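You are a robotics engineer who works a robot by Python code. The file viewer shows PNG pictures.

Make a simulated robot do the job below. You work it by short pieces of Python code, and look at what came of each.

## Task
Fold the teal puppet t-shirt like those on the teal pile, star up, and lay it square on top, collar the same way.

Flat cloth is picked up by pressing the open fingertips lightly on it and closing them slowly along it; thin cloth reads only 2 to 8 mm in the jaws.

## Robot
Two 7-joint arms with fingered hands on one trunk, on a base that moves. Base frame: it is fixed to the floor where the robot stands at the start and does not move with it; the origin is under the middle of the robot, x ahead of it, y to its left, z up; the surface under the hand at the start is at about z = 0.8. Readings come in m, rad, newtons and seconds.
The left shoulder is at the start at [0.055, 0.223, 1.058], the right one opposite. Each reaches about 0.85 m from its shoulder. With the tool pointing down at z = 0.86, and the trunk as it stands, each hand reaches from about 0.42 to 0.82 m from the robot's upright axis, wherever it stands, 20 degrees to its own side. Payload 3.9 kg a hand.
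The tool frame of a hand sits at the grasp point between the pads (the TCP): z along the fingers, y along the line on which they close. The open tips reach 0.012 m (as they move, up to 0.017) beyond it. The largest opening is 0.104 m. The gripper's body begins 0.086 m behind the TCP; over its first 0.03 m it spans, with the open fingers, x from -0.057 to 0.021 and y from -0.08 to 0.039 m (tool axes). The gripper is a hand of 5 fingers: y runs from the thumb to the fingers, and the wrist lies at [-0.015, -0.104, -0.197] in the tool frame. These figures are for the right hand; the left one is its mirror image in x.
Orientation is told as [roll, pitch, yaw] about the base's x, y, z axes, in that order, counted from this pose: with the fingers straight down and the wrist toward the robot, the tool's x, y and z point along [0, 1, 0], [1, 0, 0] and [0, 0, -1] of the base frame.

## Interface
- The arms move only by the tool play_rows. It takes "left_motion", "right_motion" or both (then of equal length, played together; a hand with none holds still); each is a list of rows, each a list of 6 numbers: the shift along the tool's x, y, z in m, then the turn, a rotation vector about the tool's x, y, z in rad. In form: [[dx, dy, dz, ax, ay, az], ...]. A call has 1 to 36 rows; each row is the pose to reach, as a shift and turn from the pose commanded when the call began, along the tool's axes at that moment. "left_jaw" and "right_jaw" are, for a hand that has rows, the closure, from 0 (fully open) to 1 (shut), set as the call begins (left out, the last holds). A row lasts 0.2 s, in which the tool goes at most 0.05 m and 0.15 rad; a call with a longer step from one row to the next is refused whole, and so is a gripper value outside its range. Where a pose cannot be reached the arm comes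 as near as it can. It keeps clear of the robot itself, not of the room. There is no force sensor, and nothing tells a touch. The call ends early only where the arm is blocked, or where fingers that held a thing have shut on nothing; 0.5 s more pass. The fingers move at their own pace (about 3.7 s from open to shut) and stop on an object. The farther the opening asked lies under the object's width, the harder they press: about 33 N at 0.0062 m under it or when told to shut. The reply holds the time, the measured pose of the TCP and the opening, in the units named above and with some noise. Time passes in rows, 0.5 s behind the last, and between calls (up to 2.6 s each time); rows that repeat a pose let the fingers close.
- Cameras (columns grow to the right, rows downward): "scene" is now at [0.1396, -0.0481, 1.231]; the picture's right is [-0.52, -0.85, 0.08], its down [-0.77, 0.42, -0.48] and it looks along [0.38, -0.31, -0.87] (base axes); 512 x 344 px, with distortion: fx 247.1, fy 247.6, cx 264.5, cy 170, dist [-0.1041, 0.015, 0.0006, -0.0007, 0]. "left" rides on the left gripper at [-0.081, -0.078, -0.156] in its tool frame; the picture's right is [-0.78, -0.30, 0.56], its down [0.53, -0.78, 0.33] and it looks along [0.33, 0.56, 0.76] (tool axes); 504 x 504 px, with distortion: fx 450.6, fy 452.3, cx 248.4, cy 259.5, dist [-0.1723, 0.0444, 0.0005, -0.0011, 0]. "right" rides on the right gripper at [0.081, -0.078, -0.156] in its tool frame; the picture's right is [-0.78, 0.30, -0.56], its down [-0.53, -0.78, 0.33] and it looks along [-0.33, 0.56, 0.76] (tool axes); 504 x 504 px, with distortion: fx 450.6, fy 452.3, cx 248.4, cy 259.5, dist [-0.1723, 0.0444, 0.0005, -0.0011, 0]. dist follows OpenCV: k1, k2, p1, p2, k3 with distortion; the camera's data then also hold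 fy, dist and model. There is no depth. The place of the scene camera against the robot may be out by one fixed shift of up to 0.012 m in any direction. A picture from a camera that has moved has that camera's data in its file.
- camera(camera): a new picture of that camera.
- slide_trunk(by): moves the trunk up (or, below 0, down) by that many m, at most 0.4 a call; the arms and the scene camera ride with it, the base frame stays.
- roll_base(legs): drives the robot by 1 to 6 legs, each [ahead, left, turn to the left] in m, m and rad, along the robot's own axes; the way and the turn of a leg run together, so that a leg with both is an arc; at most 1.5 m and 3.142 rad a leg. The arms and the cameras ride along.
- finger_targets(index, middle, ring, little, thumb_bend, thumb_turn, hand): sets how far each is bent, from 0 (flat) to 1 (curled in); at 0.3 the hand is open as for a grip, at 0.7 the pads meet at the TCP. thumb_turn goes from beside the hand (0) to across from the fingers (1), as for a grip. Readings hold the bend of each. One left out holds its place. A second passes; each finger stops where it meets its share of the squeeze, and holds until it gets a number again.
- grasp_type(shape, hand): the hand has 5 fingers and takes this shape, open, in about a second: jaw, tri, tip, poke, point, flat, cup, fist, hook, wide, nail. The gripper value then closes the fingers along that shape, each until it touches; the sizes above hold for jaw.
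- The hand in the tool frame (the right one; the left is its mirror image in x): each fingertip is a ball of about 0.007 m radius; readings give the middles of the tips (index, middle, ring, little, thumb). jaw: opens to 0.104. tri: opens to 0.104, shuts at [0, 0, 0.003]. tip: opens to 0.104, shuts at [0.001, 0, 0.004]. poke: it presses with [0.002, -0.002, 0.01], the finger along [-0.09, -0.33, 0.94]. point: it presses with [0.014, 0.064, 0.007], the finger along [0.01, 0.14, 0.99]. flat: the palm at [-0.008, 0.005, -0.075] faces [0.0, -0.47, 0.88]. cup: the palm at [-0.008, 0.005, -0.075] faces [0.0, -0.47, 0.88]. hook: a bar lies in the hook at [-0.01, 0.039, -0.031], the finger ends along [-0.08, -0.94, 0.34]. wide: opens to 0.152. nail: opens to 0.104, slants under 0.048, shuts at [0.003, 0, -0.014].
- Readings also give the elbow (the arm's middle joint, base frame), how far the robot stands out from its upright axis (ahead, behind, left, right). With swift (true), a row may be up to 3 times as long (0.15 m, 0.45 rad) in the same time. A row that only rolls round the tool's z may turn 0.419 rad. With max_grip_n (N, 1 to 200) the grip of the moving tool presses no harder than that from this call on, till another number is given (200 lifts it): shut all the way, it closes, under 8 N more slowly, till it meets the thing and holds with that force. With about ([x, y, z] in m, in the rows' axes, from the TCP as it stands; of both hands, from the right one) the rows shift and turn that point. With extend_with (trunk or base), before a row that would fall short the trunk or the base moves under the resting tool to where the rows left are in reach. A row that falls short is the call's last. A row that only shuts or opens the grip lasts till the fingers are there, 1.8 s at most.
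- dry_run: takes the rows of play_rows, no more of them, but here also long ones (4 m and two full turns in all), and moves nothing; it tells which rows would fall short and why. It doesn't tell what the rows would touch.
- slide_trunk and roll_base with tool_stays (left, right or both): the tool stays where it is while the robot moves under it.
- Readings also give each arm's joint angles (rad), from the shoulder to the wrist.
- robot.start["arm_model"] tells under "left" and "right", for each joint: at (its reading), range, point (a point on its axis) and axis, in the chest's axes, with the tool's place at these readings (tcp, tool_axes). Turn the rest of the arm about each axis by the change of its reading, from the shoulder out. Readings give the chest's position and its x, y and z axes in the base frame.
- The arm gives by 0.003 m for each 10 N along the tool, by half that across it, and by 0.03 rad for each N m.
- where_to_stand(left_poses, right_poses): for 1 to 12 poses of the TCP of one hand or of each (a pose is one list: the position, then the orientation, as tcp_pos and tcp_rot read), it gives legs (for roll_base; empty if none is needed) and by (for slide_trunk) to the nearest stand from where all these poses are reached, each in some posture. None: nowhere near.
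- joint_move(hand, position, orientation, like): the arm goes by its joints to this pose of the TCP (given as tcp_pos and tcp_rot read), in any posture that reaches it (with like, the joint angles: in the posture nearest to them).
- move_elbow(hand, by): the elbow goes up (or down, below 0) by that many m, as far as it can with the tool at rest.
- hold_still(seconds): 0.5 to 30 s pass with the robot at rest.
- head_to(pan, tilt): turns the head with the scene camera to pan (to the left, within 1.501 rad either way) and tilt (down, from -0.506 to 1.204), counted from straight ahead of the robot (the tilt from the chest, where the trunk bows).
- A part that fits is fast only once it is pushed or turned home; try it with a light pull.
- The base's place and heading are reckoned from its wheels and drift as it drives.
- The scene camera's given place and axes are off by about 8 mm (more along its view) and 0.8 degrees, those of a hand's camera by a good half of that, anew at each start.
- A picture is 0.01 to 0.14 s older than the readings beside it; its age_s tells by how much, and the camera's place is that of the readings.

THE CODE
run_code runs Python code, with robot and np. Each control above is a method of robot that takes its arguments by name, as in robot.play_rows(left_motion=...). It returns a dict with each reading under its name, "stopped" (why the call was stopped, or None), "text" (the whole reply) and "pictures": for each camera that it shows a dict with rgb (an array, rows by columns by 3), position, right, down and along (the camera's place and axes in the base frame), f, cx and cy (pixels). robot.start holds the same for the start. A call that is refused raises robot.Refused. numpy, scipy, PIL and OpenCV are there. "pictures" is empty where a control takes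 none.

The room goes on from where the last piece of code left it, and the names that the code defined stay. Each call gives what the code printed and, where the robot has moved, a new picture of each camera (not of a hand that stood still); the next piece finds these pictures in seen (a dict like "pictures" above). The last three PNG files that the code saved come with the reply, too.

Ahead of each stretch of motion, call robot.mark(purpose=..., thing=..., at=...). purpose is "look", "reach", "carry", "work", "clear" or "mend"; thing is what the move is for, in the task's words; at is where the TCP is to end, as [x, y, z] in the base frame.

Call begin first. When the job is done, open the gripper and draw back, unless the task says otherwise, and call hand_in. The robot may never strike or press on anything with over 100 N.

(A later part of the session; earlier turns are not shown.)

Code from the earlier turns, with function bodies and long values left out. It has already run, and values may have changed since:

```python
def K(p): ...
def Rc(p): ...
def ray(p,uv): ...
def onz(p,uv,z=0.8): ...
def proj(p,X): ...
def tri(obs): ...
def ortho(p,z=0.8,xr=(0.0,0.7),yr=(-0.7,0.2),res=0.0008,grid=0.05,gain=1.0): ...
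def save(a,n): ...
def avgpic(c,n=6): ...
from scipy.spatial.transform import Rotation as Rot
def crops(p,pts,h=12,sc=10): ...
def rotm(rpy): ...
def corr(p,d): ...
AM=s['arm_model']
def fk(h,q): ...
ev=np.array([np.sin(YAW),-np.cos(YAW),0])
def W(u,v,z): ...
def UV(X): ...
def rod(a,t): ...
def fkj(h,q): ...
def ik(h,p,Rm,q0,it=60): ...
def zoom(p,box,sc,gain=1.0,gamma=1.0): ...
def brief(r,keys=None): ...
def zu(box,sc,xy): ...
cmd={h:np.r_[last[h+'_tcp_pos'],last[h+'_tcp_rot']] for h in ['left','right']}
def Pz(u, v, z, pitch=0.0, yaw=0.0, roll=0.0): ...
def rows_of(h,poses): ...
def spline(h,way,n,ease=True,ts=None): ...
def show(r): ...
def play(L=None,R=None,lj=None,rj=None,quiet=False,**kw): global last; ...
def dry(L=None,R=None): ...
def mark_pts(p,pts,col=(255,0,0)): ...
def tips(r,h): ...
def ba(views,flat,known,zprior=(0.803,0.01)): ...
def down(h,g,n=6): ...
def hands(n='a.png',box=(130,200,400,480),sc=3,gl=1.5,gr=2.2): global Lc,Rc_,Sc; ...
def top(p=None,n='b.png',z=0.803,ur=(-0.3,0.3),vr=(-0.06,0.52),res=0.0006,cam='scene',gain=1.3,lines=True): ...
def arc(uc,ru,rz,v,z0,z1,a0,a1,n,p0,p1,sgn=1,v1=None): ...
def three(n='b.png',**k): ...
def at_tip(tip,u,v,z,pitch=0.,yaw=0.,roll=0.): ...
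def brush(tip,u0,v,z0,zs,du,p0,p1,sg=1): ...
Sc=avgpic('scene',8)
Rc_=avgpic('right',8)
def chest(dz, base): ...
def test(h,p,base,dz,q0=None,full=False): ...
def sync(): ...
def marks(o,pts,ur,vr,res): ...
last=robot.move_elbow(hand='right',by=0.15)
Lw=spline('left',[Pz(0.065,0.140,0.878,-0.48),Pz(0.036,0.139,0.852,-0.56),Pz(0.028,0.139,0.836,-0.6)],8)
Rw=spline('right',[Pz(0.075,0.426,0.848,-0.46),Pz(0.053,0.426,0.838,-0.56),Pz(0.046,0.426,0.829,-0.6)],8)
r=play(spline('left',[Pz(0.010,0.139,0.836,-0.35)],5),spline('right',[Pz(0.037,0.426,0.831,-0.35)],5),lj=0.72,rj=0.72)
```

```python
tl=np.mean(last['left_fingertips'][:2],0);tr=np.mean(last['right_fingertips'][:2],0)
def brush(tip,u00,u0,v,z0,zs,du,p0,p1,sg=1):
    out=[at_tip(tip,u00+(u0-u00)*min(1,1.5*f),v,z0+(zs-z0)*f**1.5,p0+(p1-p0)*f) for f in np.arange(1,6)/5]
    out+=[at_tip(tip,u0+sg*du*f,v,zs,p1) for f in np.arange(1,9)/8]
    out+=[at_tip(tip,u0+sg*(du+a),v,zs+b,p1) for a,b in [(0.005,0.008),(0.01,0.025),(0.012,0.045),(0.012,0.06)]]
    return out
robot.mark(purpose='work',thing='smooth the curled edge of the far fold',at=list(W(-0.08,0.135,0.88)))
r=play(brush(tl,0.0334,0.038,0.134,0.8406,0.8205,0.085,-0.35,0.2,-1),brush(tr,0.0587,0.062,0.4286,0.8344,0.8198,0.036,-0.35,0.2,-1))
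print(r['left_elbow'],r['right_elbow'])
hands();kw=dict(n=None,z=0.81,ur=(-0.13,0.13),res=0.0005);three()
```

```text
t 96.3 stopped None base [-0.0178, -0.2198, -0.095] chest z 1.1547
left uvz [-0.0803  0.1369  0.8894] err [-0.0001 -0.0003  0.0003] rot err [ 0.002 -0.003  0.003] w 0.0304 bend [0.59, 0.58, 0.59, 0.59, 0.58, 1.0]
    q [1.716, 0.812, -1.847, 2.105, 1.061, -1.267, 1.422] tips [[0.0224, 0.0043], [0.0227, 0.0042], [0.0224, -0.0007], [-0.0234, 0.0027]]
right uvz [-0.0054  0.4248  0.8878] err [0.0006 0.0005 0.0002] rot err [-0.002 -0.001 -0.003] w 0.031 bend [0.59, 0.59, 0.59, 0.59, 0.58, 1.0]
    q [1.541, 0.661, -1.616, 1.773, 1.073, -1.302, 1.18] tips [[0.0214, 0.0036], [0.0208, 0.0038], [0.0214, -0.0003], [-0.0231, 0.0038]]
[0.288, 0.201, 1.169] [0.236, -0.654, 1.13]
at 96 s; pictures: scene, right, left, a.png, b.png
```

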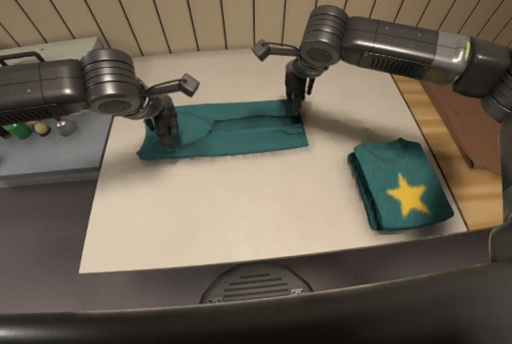

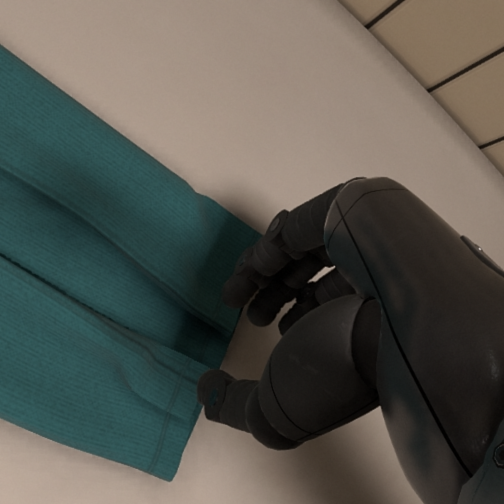

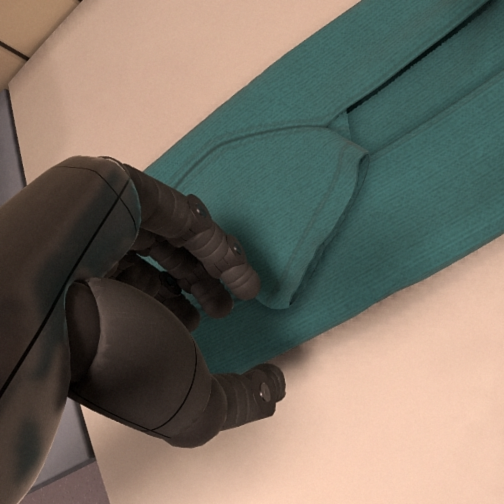

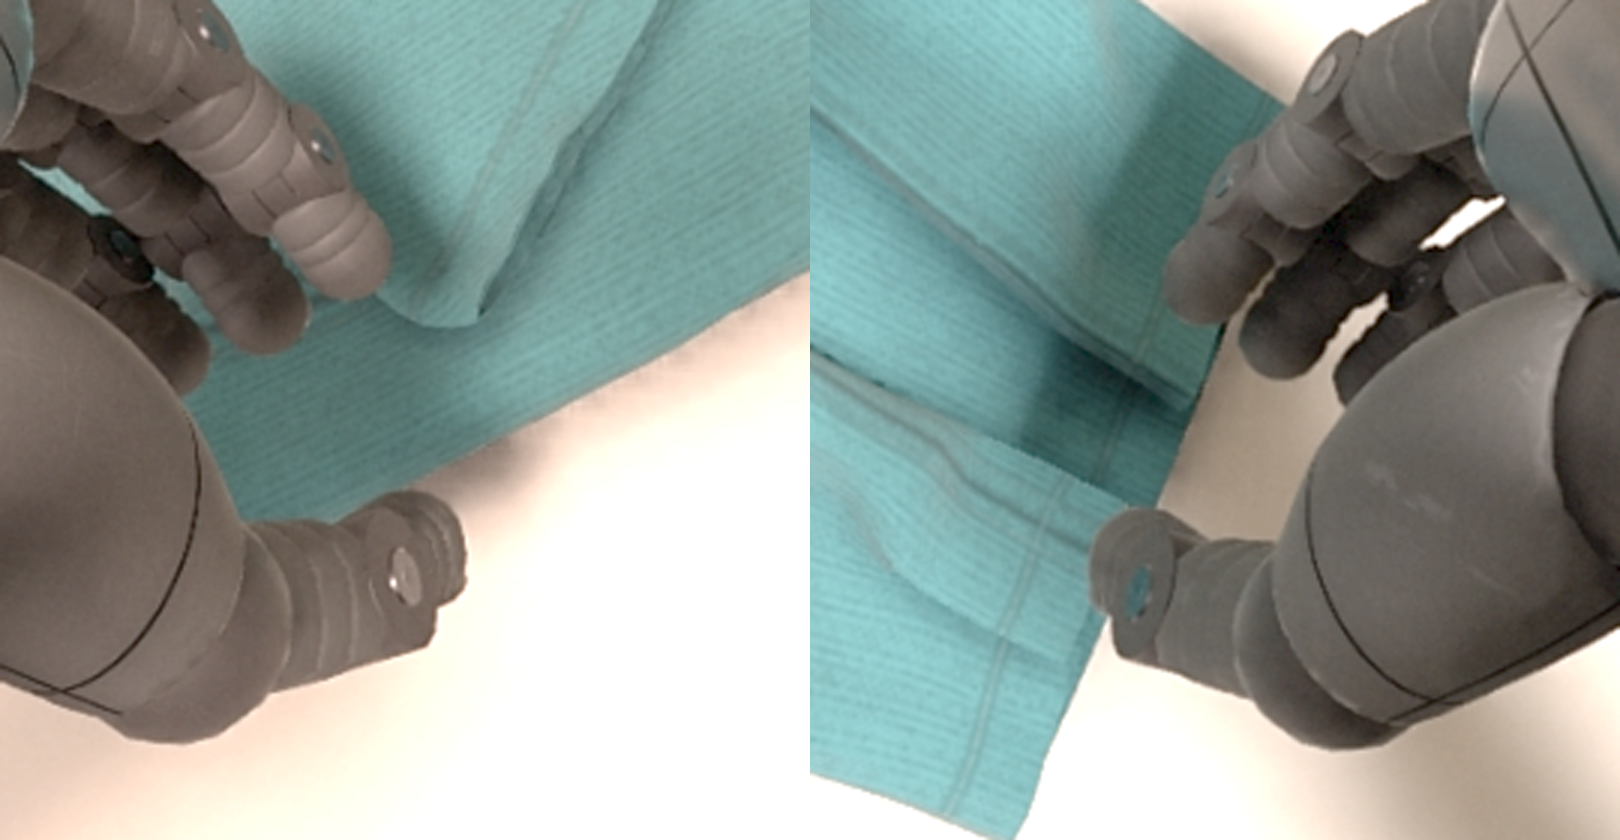

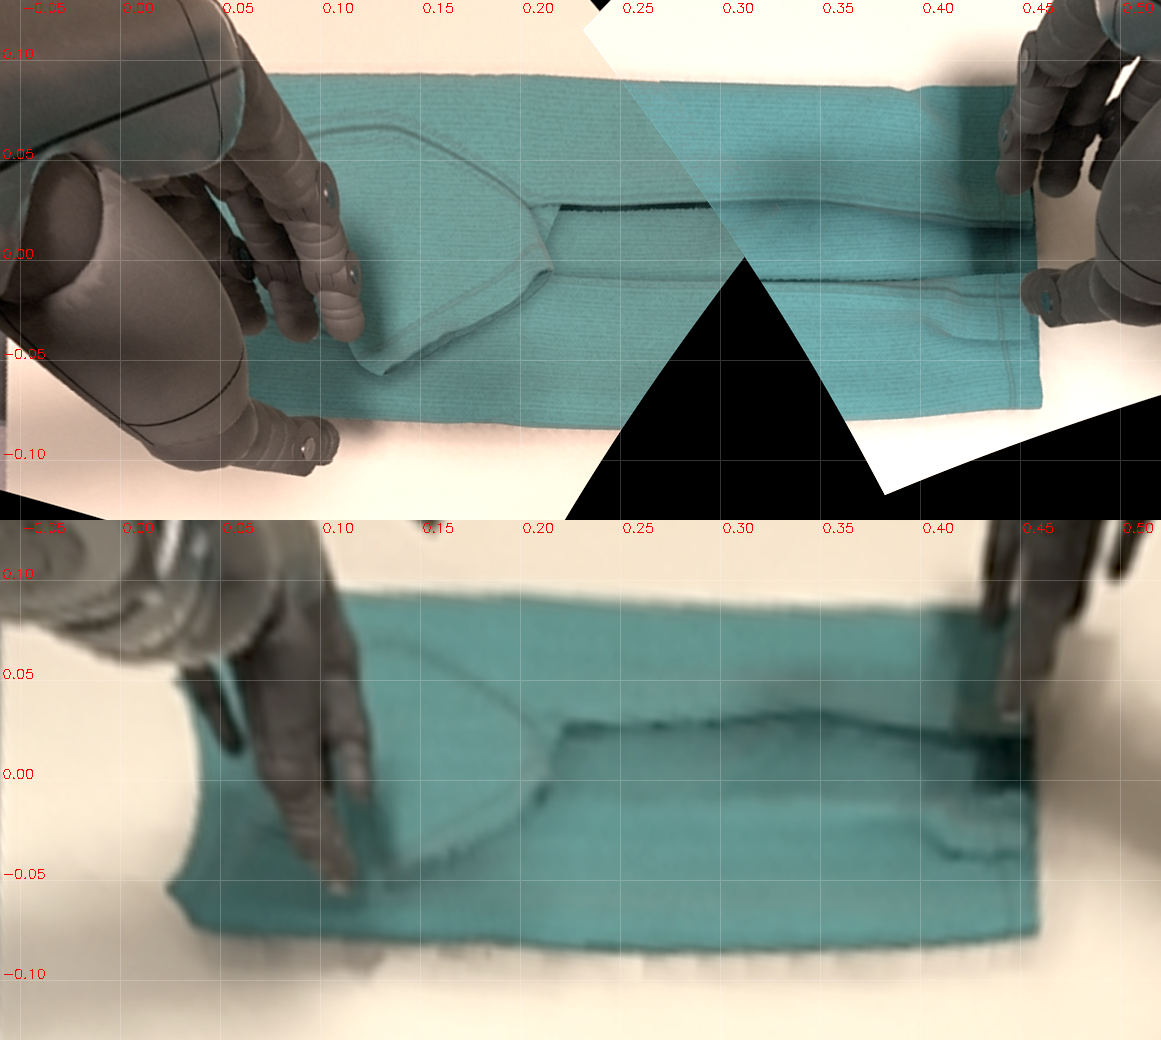

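```python
def sim(h,poses,q=None,st=None,every=1,pr=True):
    st=st or last
    cp=np.array(st['chest position']);ca=np.array(st['chest axes']).T
    q=np.array(st[h+'_joint angles'] if q is None else q,float);rg=np.array(AM[h]['range']);out=[]
    for i,p in enumerate(poses):
        pt=ca.T@(p[:3]-cp);Rm=ca.T@rotm(p[3:])
        for k in range(25):
            tc,Rt,J,P=fkj(h,q);e=np.r_[pt-tc,0.3*Rot.from_matrix(Rm@Rt.T).as_rotvec()];J=J.copy();J[3:]*=0.3
            dq=J.T@np.linalg.solve(J@J.T+1e-4*np.eye(6),e);dq*=min(1,0.2/(abs(dq).max()+1e-9));q=np.clip(q+dq,rg[:,0],rg[:,1])
        P=UV((ca@P.T).T+cp);mg=np.minimum(q-rg[:,0],rg[:,1]-q);out.append(P)
        if pr and (i%every==0 or i==len(poses)-1): print(h,i,'e %.3f'%np.linalg.norm(e),'margin %.2f/%d'%(mg.min(),mg.argmin()),'elbow',P[3],'wrist',P[5],P[6])
    return q
H=np.pi/2
hl=Pz(0.074,0.075,0.85,0,-H);hr=Pz(-0.064,0.068,0.85,0,H)
Lw=spline('left',[Pz(0.0,0.095,0.895,0.1,-0.8),hl],16);Rw=spline('right',[Pz(-0.06,0.25,0.91,0.1,0.8),hr],16)
def half(u,yaw,sg,n=12):
    return [Pz(u,0.247-0.17*np.cos(a),0.815+0.025*a/np.pi+0.16*np.sin(a),sg*0.55*a/np.pi,yaw) for a in np.linspace(0,np.pi,n)]
sim('left',Lw+half(0.074,-H,1),every=4);sim('right',Rw+half(-0.064,H,-1),every=4)
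dry(Lw+half(0.074,-H,1),Rw+half(-0.064,H,-1))
```

```text
left 0 e 0.000 margin 0.43/3 elbow [-0.2452 -0.1617  1.1684] wrist [-0.1381  0.1144  1.104 ] [-0.1141  0.1157  1.0545]
left 4 e 0.000 margin 0.57/3 elbow [-0.263  -0.1793  1.169 ] wrist [-0.0991  0.0674  1.1049] [-0.0751  0.0782  1.0566]
left 8 e 0.000 margin 0.77/2 elbow [-0.2595 -0.1766  1.1566] wrist [-0.0302  0.0131  1.0991] [-0.0123  0.0362  1.0525]
left 12 e 0.000 margin 0.79/4 elbow [-0.2271 -0.1383  1.1186] wrist [ 0.0478 -0.021   1.0687] [0.0545 0.0101 1.0238]
left 16 e 0.000 margin 0.69/4 elbow [-0.2    -0.0854  1.0828] wrist [ 0.089  -0.0273  1.0123] [0.089  0.0057 0.9684]
left 20 e 0.000 margin 0.67/5 elbow [-0.1735 -0.0382  1.18  ] wrist [0.0889 0.1133 1.1838] [0.089  0.137  1.1341]
left 24 e 0.006 margin 0.00/1 elbow [-0.1824  0.1887  1.1682] wrist [0.0831 0.3346 1.1761] [0.0833 0.3482 1.1228]
left 27 e 0.109 margin 0.07/1 elbow [-0.1969  0.2117  1.1028] wrist [0.0811 0.3254 1.063 ] [0.0829 0.3315 1.0083]
right 0 e 0.000 margin 0.72/3 elbow [-0.222   0.6956  1.1308] wrist [-0.0753  0.4317  1.1054] [-0.0513  0.4303  1.056 ]
right 4 e 0.000 margin 0.65/3 elbow [-0.2019  0.6634  1.1347] wrist [-0.1044  0.3771  1.1176] [-0.0805  0.3659  1.0694]
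right 8 e 0.000 margin 0.71/1 elbow [-0.1747  0.5937  1.1274] wrist [-0.1029  0.2996  1.1132] [-0.0853  0.2761  1.0667]
right 12 e 0.000 margin 0.44/1 elbow [-0.1674  0.5047  1.0957] wrist [-0.0722  0.2178  1.0754] [-0.0657  0.1865  1.0306]
right 16 e 0.000 margin 0.27/1 elbow [-0.1835  0.4499  1.0529] wrist [-0.0491  0.1815  1.0122] [-0.049   0.1483  0.9683]
right 20 e 0.000 margin 0.70/1 elbow [-0.177   0.5893  1.0997] wrist [-0.0491  0.3179  1.1422] [-0.049   0.2767  1.1057]
right 24 e 0.000 margin 0.79/4 elbow [-0.272   0.7327  1.0559] wrist [-0.0491  0.5313  1.0951] [-0.049   0.4837  1.0675]
right 27 e 0.000 margin 0.57/4 elbow [-0.3186  0.7402  0.9976] wrist [-0.049   0.6091  0.9536] [-0.049   0.5579  0.9334]
left hand would fall short: row 25, 26, 27, 28 (row 25: the arm is stretched; short by 0.01 m and 0.017 rad; no clear posture reaches the last pose from here; it does with the base 0.0 m ahead and -0.1 to the left and the trunk moved by -0.15; with extend_with the robot looks for a place from which the rows are in reach)
left fingertips at the last pose, as now bent (base frame): [[0.55, -0.414, 0.825], [0.567, -0.415, 0.825], [0.584, -0.419, 0.829], [0.598, -0.428, 0.838], [0.559, -0.376, 0.85]]
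right fingertips at the last pose, as now bent (base frame): [[0.416, -0.365, 0.848], [0.432, -0.367, 0.848], [0.449, -0.369, 0.852], [0.464, -0.375, 0.863], [0.418, -0.404, 0.825]]
at 96 s; pictures: scene
```

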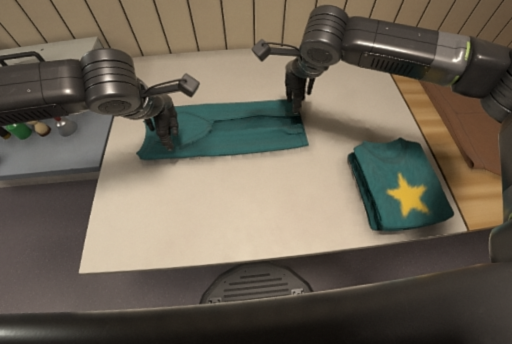

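```python
def half(u,yaw,tilt,n=12):
    return [Pz(u,0.247-0.172*np.cos(a),0.815+0.025*a/np.pi+0.16*np.sin(a),tilt*a/np.pi,yaw) for a in np.linspace(0,np.pi,n)]
def tst(h,ps,base,dz):
    return [test(h,p,base,dz) for p in ps]
b0=np.array(last['robot x, y, heading'])
for dv in [0,0.06,0.12]:
  for dz in [0.09,0.05]:
    b=b0+np.r_[ev[:2]*dv,0]
    print('dv',dv,'dz',dz)
    for nm_,ul,ur_ in [('Lfar',0.074,-0.064),('Lnear',-0.064,0.074)]:
        print('  ',nm_,'L',tst('left',[Pz(ul,0.075,0.815,0,-H),Pz(ul,0.42,0.84,0.25,-H),Pz(ul,0.47,0.83,-0.15,-H),Pz(ul,0.49,0.86,-0.15,-H)],b,dz),'R',tst('right',[Pz(ur_,0.075,0.815,0,H),Pz(ur_,0.42,0.84,-0.25,H),Pz(ur_,0.47,0.83,0.15,H)],b,dz))
```

```text
dv 0 dz 0.09
   Lfar L [' 0.62/5', ' X0.023', ' X0.017', ' X0.040'] R [' 0.27/1', ' 0.86/5', ' 0.80/5']
   Lnear L [' 0.86/5', ' 0.40/1', ' 0.46/1', ' 0.41/1'] R [' X0.066', ' 0.61/5', ' 0.64/5']
dv 0 dz 0.05
   Lfar L [' 0.60/5', ' X0.007', ' 0.07/1', ' X0.005'] R [' 0.30/1', ' 0.79/3', ' 0.75/3']
   Lnear L [' 0.79/3', ' 0.42/1', ' 0.48/1', ' 0.43/1'] R [' X0.055', ' 0.60/5', ' 0.61/5']
dv 0.06 dz 0.09
   Lfar L [' 0.55/5', ' 0.19/1', ' 0.24/1', ' 0.20/1'] R [' 0.04/1', ' 0.87/3', ' 0.82/5']
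   Lnear L [' 0.80/5', ' 0.58/1', ' 0.63/1', ' 0.58/1'] R [' X0.168', ' 0.68/5', ' 0.67/5']
dv 0.06 dz 0.05
   Lfar L [' 0.53/5', ' 0.29/1', ' 0.35/1', ' 0.30/1'] R [' 0.09/1', ' 0.77/3', ' 0.75/3']
   Lnear L [' 0.77/5', ' 0.60/1', ' 0.66/1', ' 0.60/1'] R [' X0.167', ' 0.68/5', ' 0.64/5']
dv 0.12 dz 0.09
   Lfar L [' 0.44/3', ' 0.43/1', ' 0.44/1', ' 0.42/1'] R [' X0.083', ' 0.89/3', ' 0.83/5']
   Lnear L [' 0.72/5', ' 0.75/1', ' 0.79/1', ' 0.75/1'] R [' X0.203', ' 0.60/1', ' 0.63/1']
dv 0.12 dz 0.05
   Lfar L [' 0.45/5', ' 0.49/1', ' 0.52/1', ' 0.48/1'] R [' X0.118', ' 0.79/3', ' 0.78/3']
   Lnear L [' 0.70/5', ' 0.76/5', ' 0.82/1', ' 0.77/1'] R [' X0.186', ' 0.67/1', ' 0.67/5']
at 96 s; pictures: none, as the robot has not moved
```

```python
hl=Pz(0.072,0.078,0.848,-0.025,-H);hr=Pz(-0.06,0.07,0.848,-0.025,H)
robot.mark(purpose='reach',thing='shoulders of the teal t-shirt',at=list(hl[:3]))
Lw=spline('left',[Pz(0.01,0.097,0.89,0.08,-0.8),hl],16);Rw=spline('right',[Pz(-0.055,0.24,0.905,0.08,0.8),hr],16)
r=play(Lw,Rw,lj=0.61,rj=0.61)
print(r['left_elbow'],r['right_elbow'])
hands()
k=dict(ur=(-0.11,0.12),vr=(0.0,0.2),res=0.00033)
a=marks(top(Lc,None,z=0.806,cam='left',**k),np.r_[tips(r,'left'),tips(r,'right')],**k)
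b=marks(top(Rc_,None,z=0.806,cam='right',gain=2,**k),np.r_[tips(r,'left'),tips(r,'right')],**k)
save(np.hstack([a,b]),'b.png')
```

```text
t 100.7 stopped None base [-0.0178, -0.2198, -0.095] chest z 1.1554
left uvz [0.0728 0.0777 0.8481] err [0.0008 0.0002 0.0001] rot err [ 0.005   0.002  -0.0012] w 0.0387 bend [0.54, 0.55, 0.54, 0.54, 0.55, 1.0]
    q [1.422, 0.593, -1.536, 0.876, 2.162, -1.248, -1.443] tips [[0.0269, 0.0049], [0.0269, 0.0032], [0.0275, -0.0001], [-0.0278, 0.0032]]
right uvz [-0.0586  0.0695  0.8483] err [0.0014 0.0004 0.0003] rot err [ 0.002  -0.     -0.0058] w 0.0415 bend [0.55, 0.54, 0.54, 0.54, 0.53, 1.0]
    q [1.347, -0.133, -1.513, 1.056, 1.59, -0.906, -0.503] tips [[0.027, 0.004], [0.0271, 0.0038], [0.0279, -0.0001], [-0.0287, 0.0024]]
[0.32, 0.14, 1.098] [0.3, -0.411, 1.067]
at 101 s; pictures: scene, right, left, a.png, b.png
```

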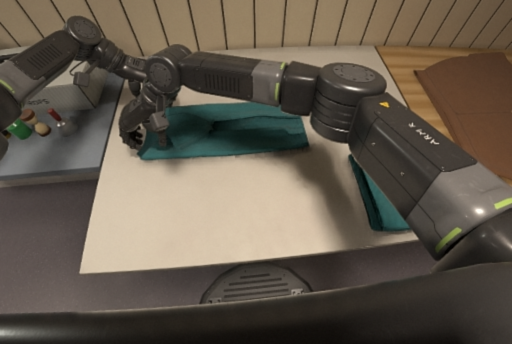

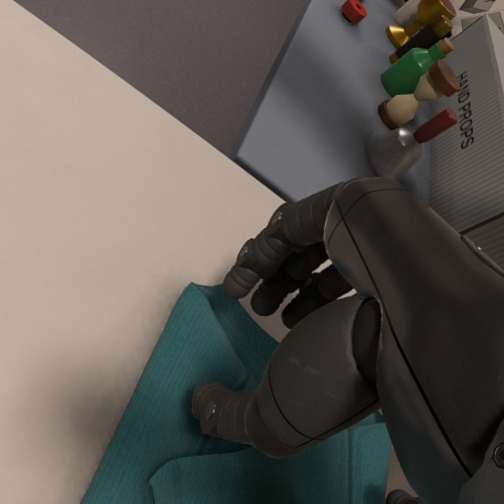

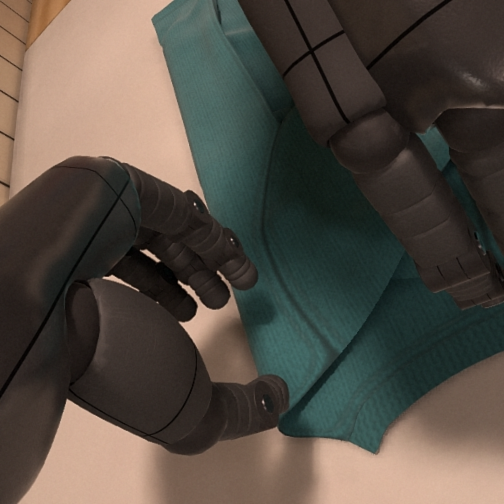

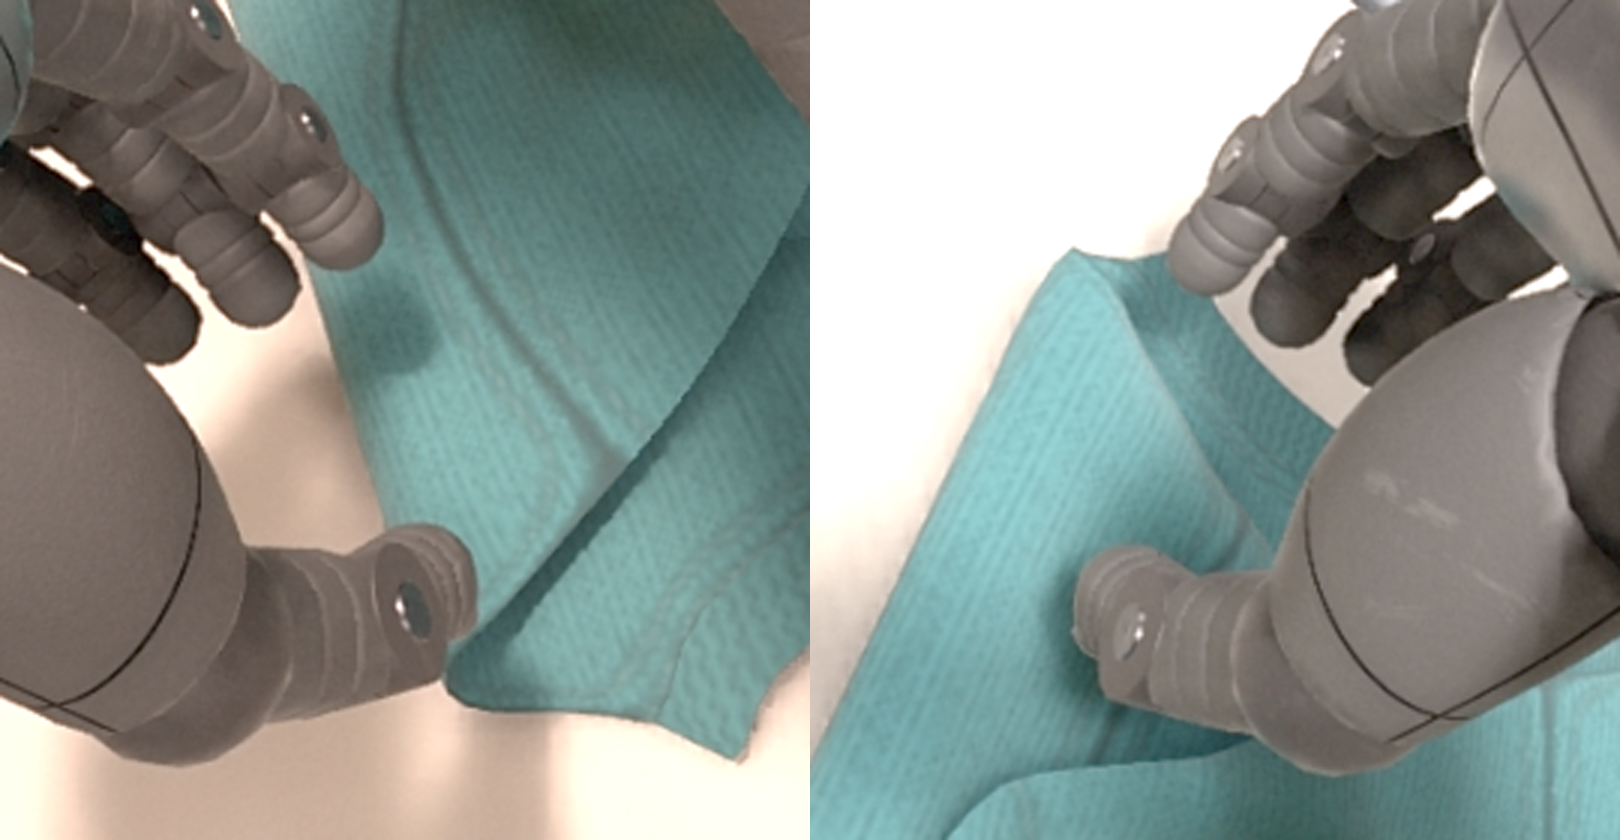

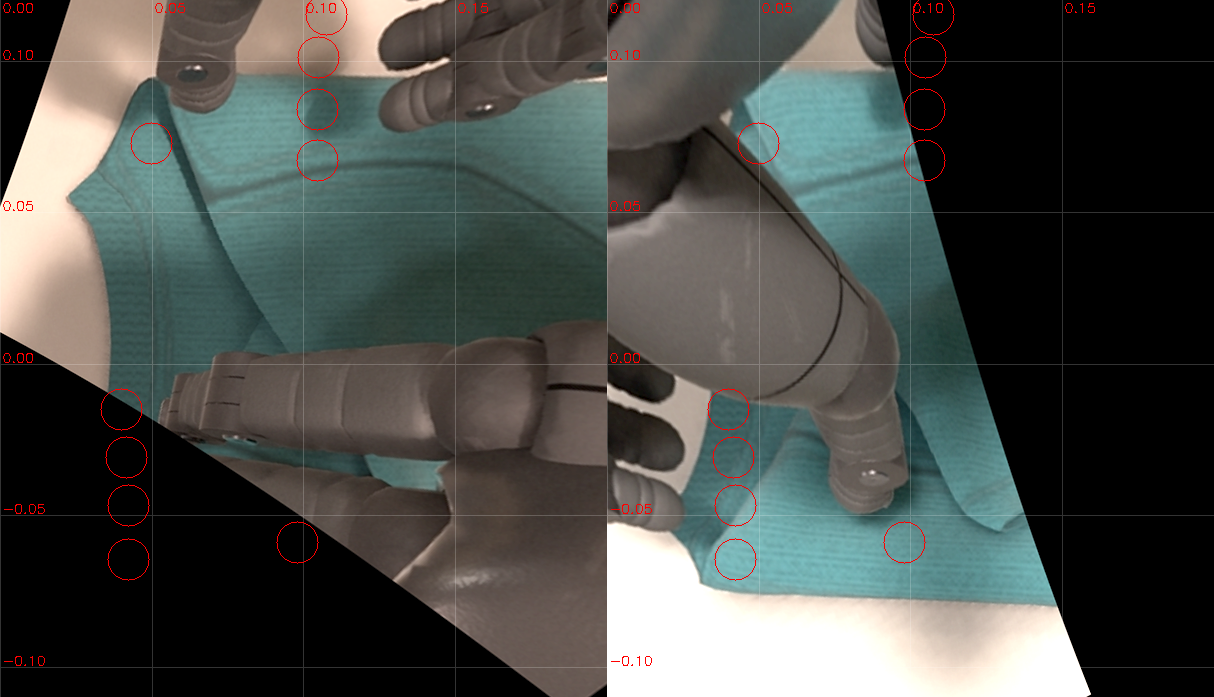

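```python
gl=Pz(0.072,0.070,0.8112,-0.09,-H);gr=Pz(-0.061,0.064,0.8135,-0.025,H)
robot.mark(purpose='reach',thing='shoulders of the teal t-shirt',at=list(gl[:3]))
r=play(down('left',gl,6),down('right',gr,6),lj=0.66,rj=0.66)
robot.mark(purpose='work',thing='pinch the shoulders of the teal t-shirt',at=list(W(0.072,0.087,0.812)))
Lw=[Pz(0.072,0.070+0.017*min(1,(i+1)/5.5),0.8112,-0.09,-H) for i in range(8)]
Rw=[Pz(-0.061,0.064+0.014*min(1,(i+1)/5.5),0.8135,-0.025,H) for i in range(8)]
r=play(Lw,Rw,lj=1,rj=1,max_grip_n=10)
hands()
```

```text
t 102.0 stopped None base [-0.0178, -0.2198, -0.095] chest z 1.1555
left uvz [0.0733 0.0698 0.8147] err [0.0014 0.0001 0.0035] rot err [ 0.005   0.006  -0.0012] w 0.0357 bend [0.56, 0.56, 0.56, 0.56, 0.56, 1.0]
    q [1.335, 0.557, -1.478, 0.742, 2.201, -1.269, -1.578] tips [[0.0259, 0.0039], [0.0251, 0.0038], [0.0247, 0.0004], [-0.025, 0.0025]]
right uvz [-0.0604  0.0635  0.8157] err [0.0006 0.0004 0.0022] rot err [ 0.002  -0.     -0.0058] w 0.0367 bend [0.57, 0.57, 0.56, 0.56, 0.55, 1.0]
    q [1.285, -0.168, -1.522, 0.979, 1.571, -0.873, -0.559] tips [[0.024, 0.0044], [0.0233, 0.0046], [0.0251, -0.0008], [-0.0252, 0.0029]]
t 104.1 stopped None base [-0.0178, -0.2198, -0.095] chest z 1.1556
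left uvz [0.0732 0.0872 0.8152] err [ 0.0012 -0.0003  0.004 ] rot err [ 0.009  -0.002  -0.0012] w 0.0 bend [0.69, 0.71, 0.72, 0.72, 0.7, 1.0]
    q [1.33, 0.546, -1.471, 0.773, 2.192, -1.241, -1.548] tips [[0.0049, 0.005], [0.0044, 0.0035], [-0.0007, -0.0006], [-0.0095, 0.0041]]
right uvz [-0.0601  0.0773  0.8163] err [0.001  0.0006 0.0028] rot err [ 0.002  -0.     -0.0058] w 0.0 bend [0.68, 0.71, 0.72, 0.72, 0.7, 1.0]
    q [1.297, -0.12, -1.541, 1.035, 1.587, -0.862, -0.548] tips [[0.0055, 0.0048], [0.003, 0.0049], [-0.0004, -0.0003], [-0.0108, 0.004]]
at 104 s; pictures: scene, right, left, a.png
```

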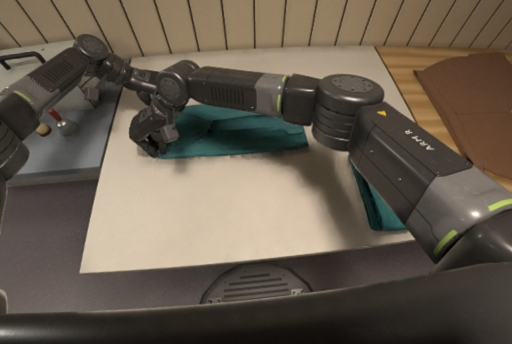

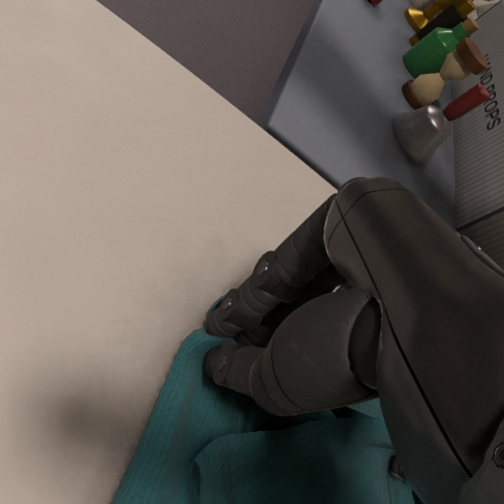

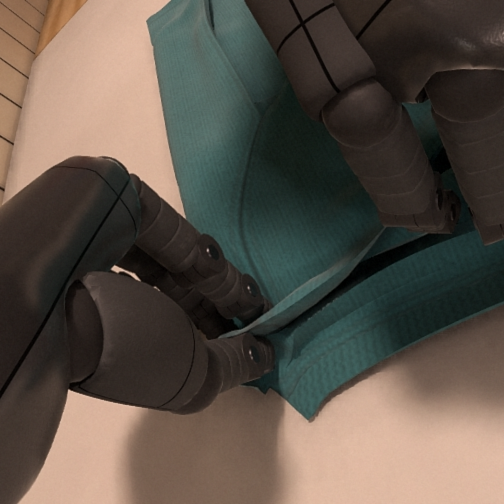

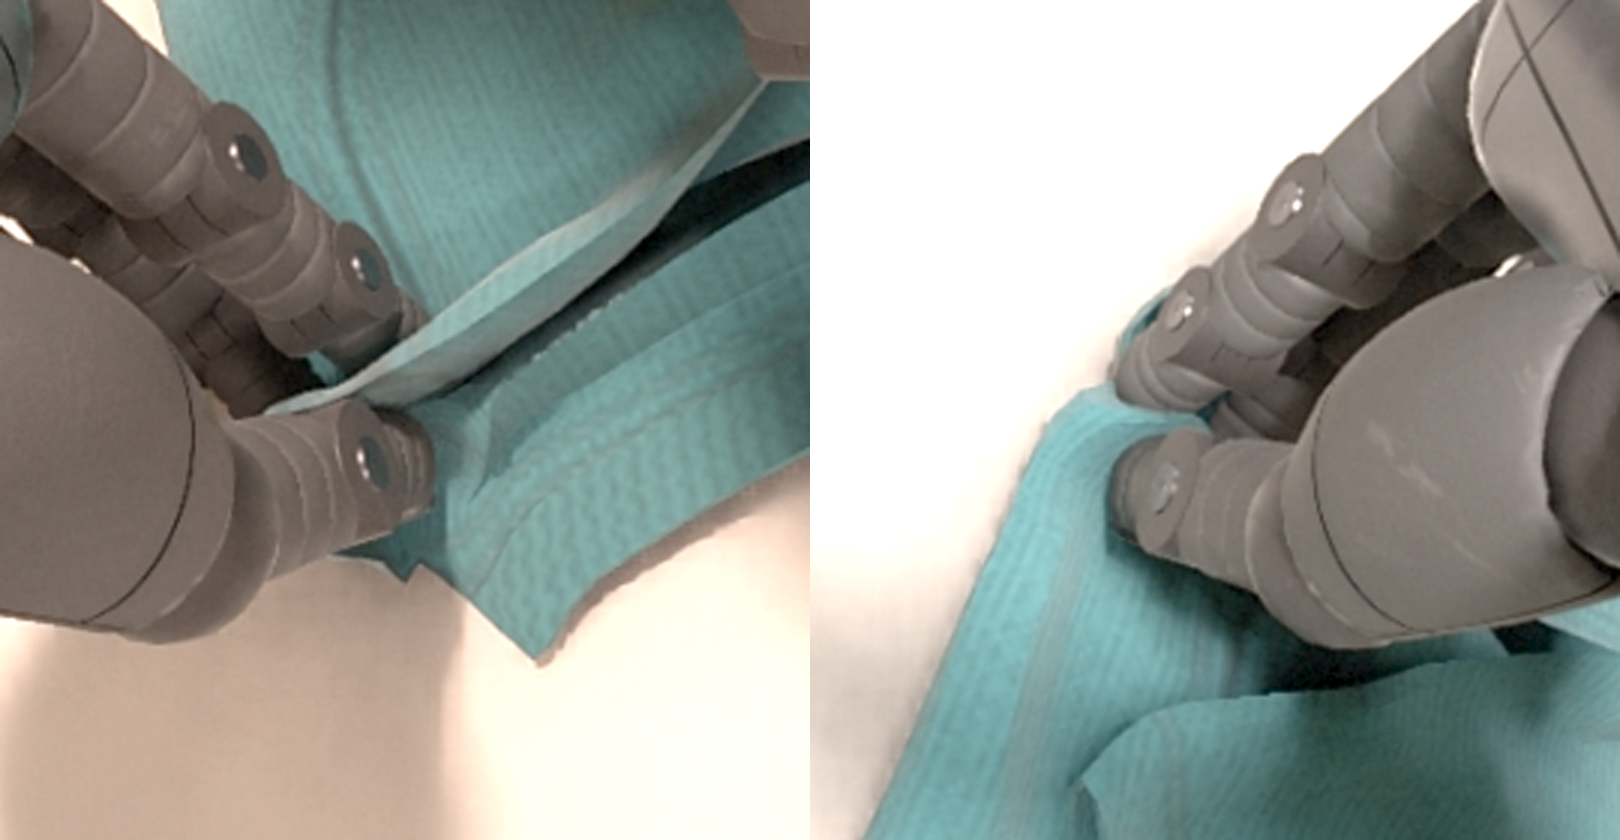

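```python
def gline(u,yaw,v0,z0,v1,z1,p0,p1,b,n):
    out=[];d=np.array([v1-v0,z1-z0]);nr=np.array([-d[1],d[0]])/np.linalg.norm(d)
    for k in range(1,n+1):
        t=k/n;t=0.6*t+0.4*(0.5-0.5*np.cos(np.pi*t));p=np.array([v0,z0])+d*t+nr*b*np.sin(np.pi*t**0.8)
        out.append(Pz(u,p[0],p[1],p0+(p1-p0)*t,yaw))
    return out
robot.mark(purpose='work',thing='fold the teal t-shirt in half, collar onto the hem',at=list(W(0.073,0.396,0.835)))
Lw=gline(0.073,-H,0.087,0.814,0.243,0.965,-0.09,0.05,0.012,12);Rw=gline(-0.061,H,0.078,0.816,0.243,0.973,-0.025,-0.05,0.012,12)
r=play(Lw,Rw)
print(r['left_elbow'],r['right_elbow'])
hands();save(zoom(Sc,(130,30,350,190),5,1.3,0.7),'b.png')
```

```text
t 107.3 stopped None base [-0.0178, -0.2198, -0.095] chest z 1.1549
left uvz [0.0737 0.2436 0.9652] err [ 0.0006 -0.0007  0.0002] rot err [ 0.004   0.002  -0.0012] w 0.0 bend [0.68, 0.71, 0.72, 0.72, 0.7, 1.0]
    q [1.677, 0.325, -1.621, 0.963, 2.121, -1.222, -1.011] tips [[0.0051, 0.005], [0.0032, 0.0034], [-0.0007, -0.0006], [-0.0096, 0.0033]]
right uvz [-0.0598  0.2438  0.9734] err [ 0.0011 -0.0009  0.0004] rot err [-0.002   0.001   0.0032] w 0.0 bend [0.69, 0.7, 0.72, 0.72, 0.7, 1.0]
    q [1.52, 0.403, -1.382, 1.597, 1.766, -1.082, -0.463] tips [[0.0063, 0.0047], [0.003, 0.0049], [-0.0004, -0.0003], [-0.0081, 0.0042]]
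[0.352, 0.055, 1.169] [0.281, -0.583, 1.124]
at 109 s; pictures: scene, right, left, a.png, b.png
```

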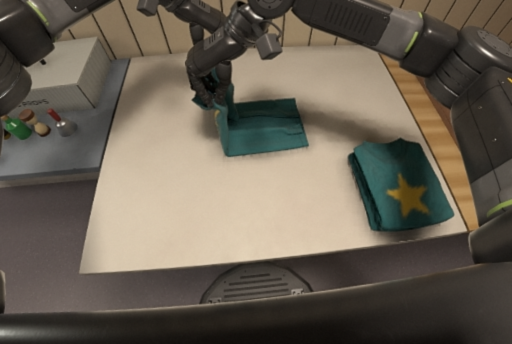

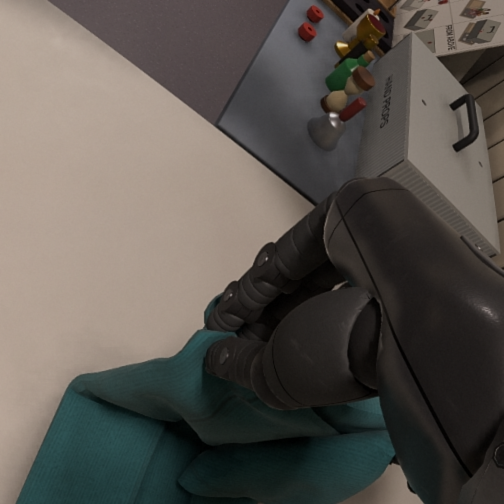

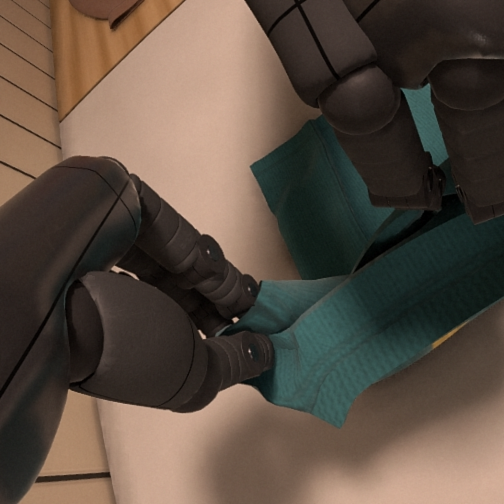

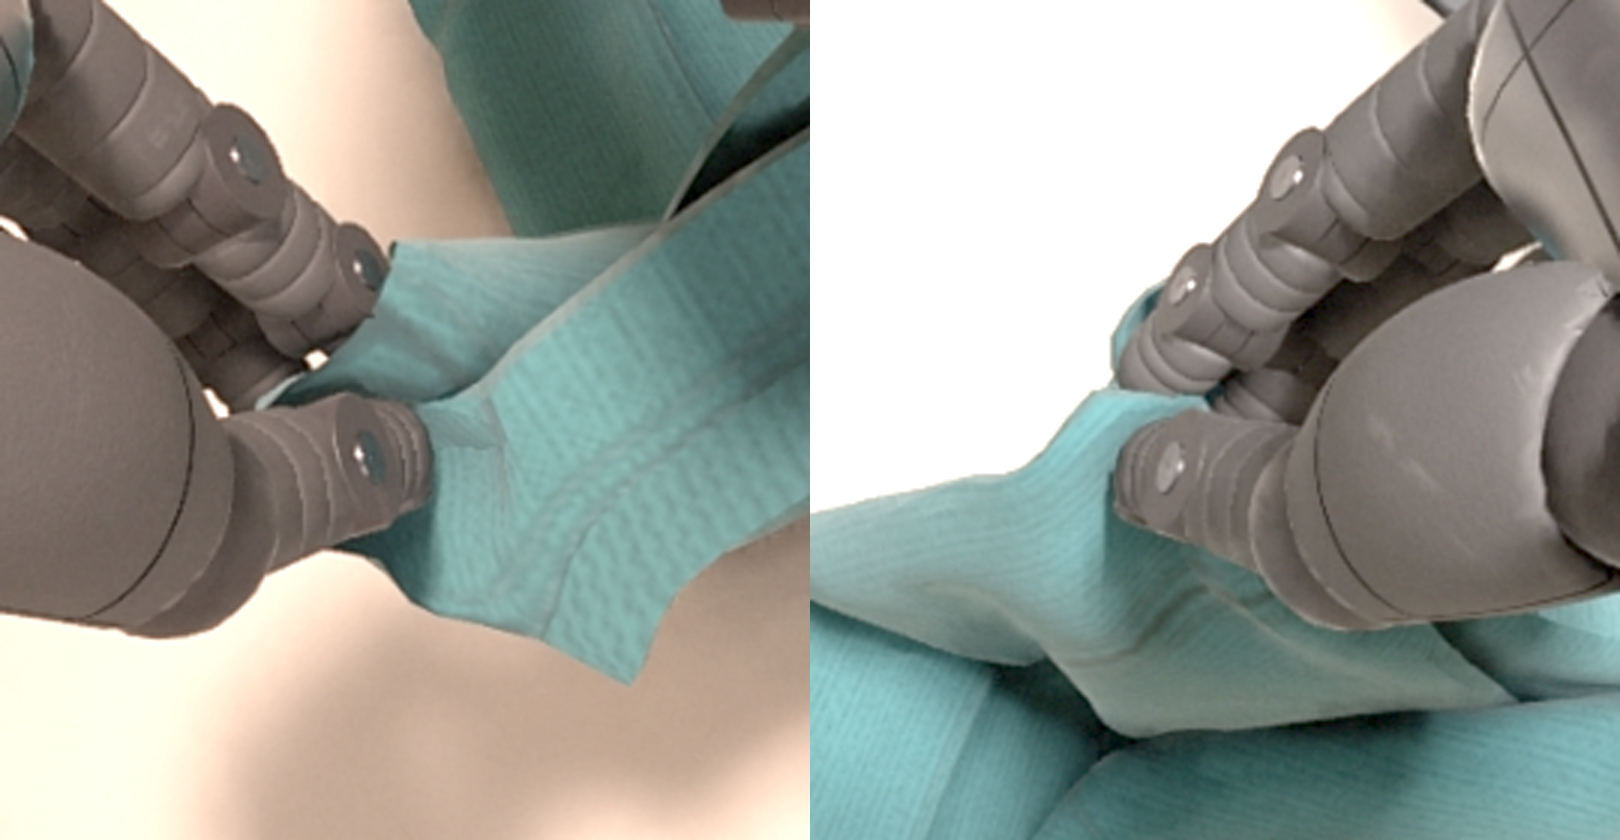

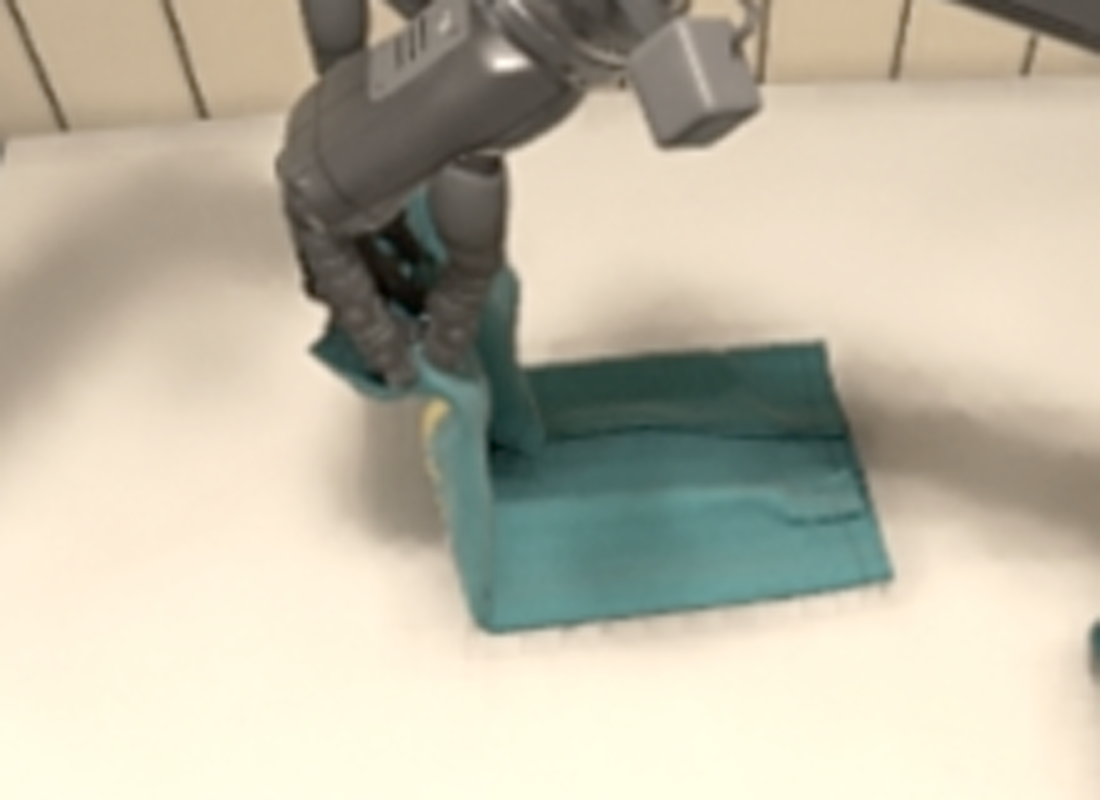

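```python
S5,L5,R5=Sc,Lc,Rc_
c0={h:cmd[h].copy() for h in cmd};m0={h:np.r_[last[h+'_tcp_pos'],last[h+'_tcp_rot']] for h in cmd}
last=robot.roll_base(legs=[[0.0,-0.10,0.0]],tool_stays='both');show(last)
for h in cmd: cmd[h]=c0[h]+np.r_[last[h+'_tcp_pos'],last[h+'_tcp_rot']]-m0[h]
print(last['left_elbow'],last['right_elbow'])
hands();save(zoom(Sc,(100,30,320,190),5,1.6,0.7),'b.png')
top(Sc,'c.png',z=0.808,ur=(-0.12,0.14),vr=(0.15,0.52),res=0.0005);
```

```text
t 112.0 stopped None base [-0.0284, -0.3218, -0.098] chest z 1.1551
left uvz [0.0734 0.2428 0.9646] err [ 0.0004  0.0002 -0.0004] rot err [ 0.004  -0.001  -0.0022] w 0.0 bend [0.68, 0.71, 0.72, 0.72, 0.7, 1.0]
    q [1.662, 0.518, -1.59, 1.002, 2.131, -1.311, -1.143] tips [[0.0051, 0.005], [0.0032, 0.0034], [-0.0007, -0.0006], [-0.0096, 0.0033]]
right uvz [-0.0599  0.2429  0.9734] err [0.0011 0.     0.0004] rot err [-0.002   0.001  -0.0008] w 0.0 bend [0.69, 0.7, 0.72, 0.72, 0.7, 1.0]
    q [1.548, 0.122, -1.417, 1.382, 1.714, -1.042, -0.393] tips [[0.0063, 0.0047], [0.003, 0.0049], [-0.0004, -0.0003], [-0.0081, 0.0042]]
[0.3261, 0.017, 1.164] [0.298, -0.595, 1.131]
at 113 s; pictures: scene, a.png, b.png, c.png
```

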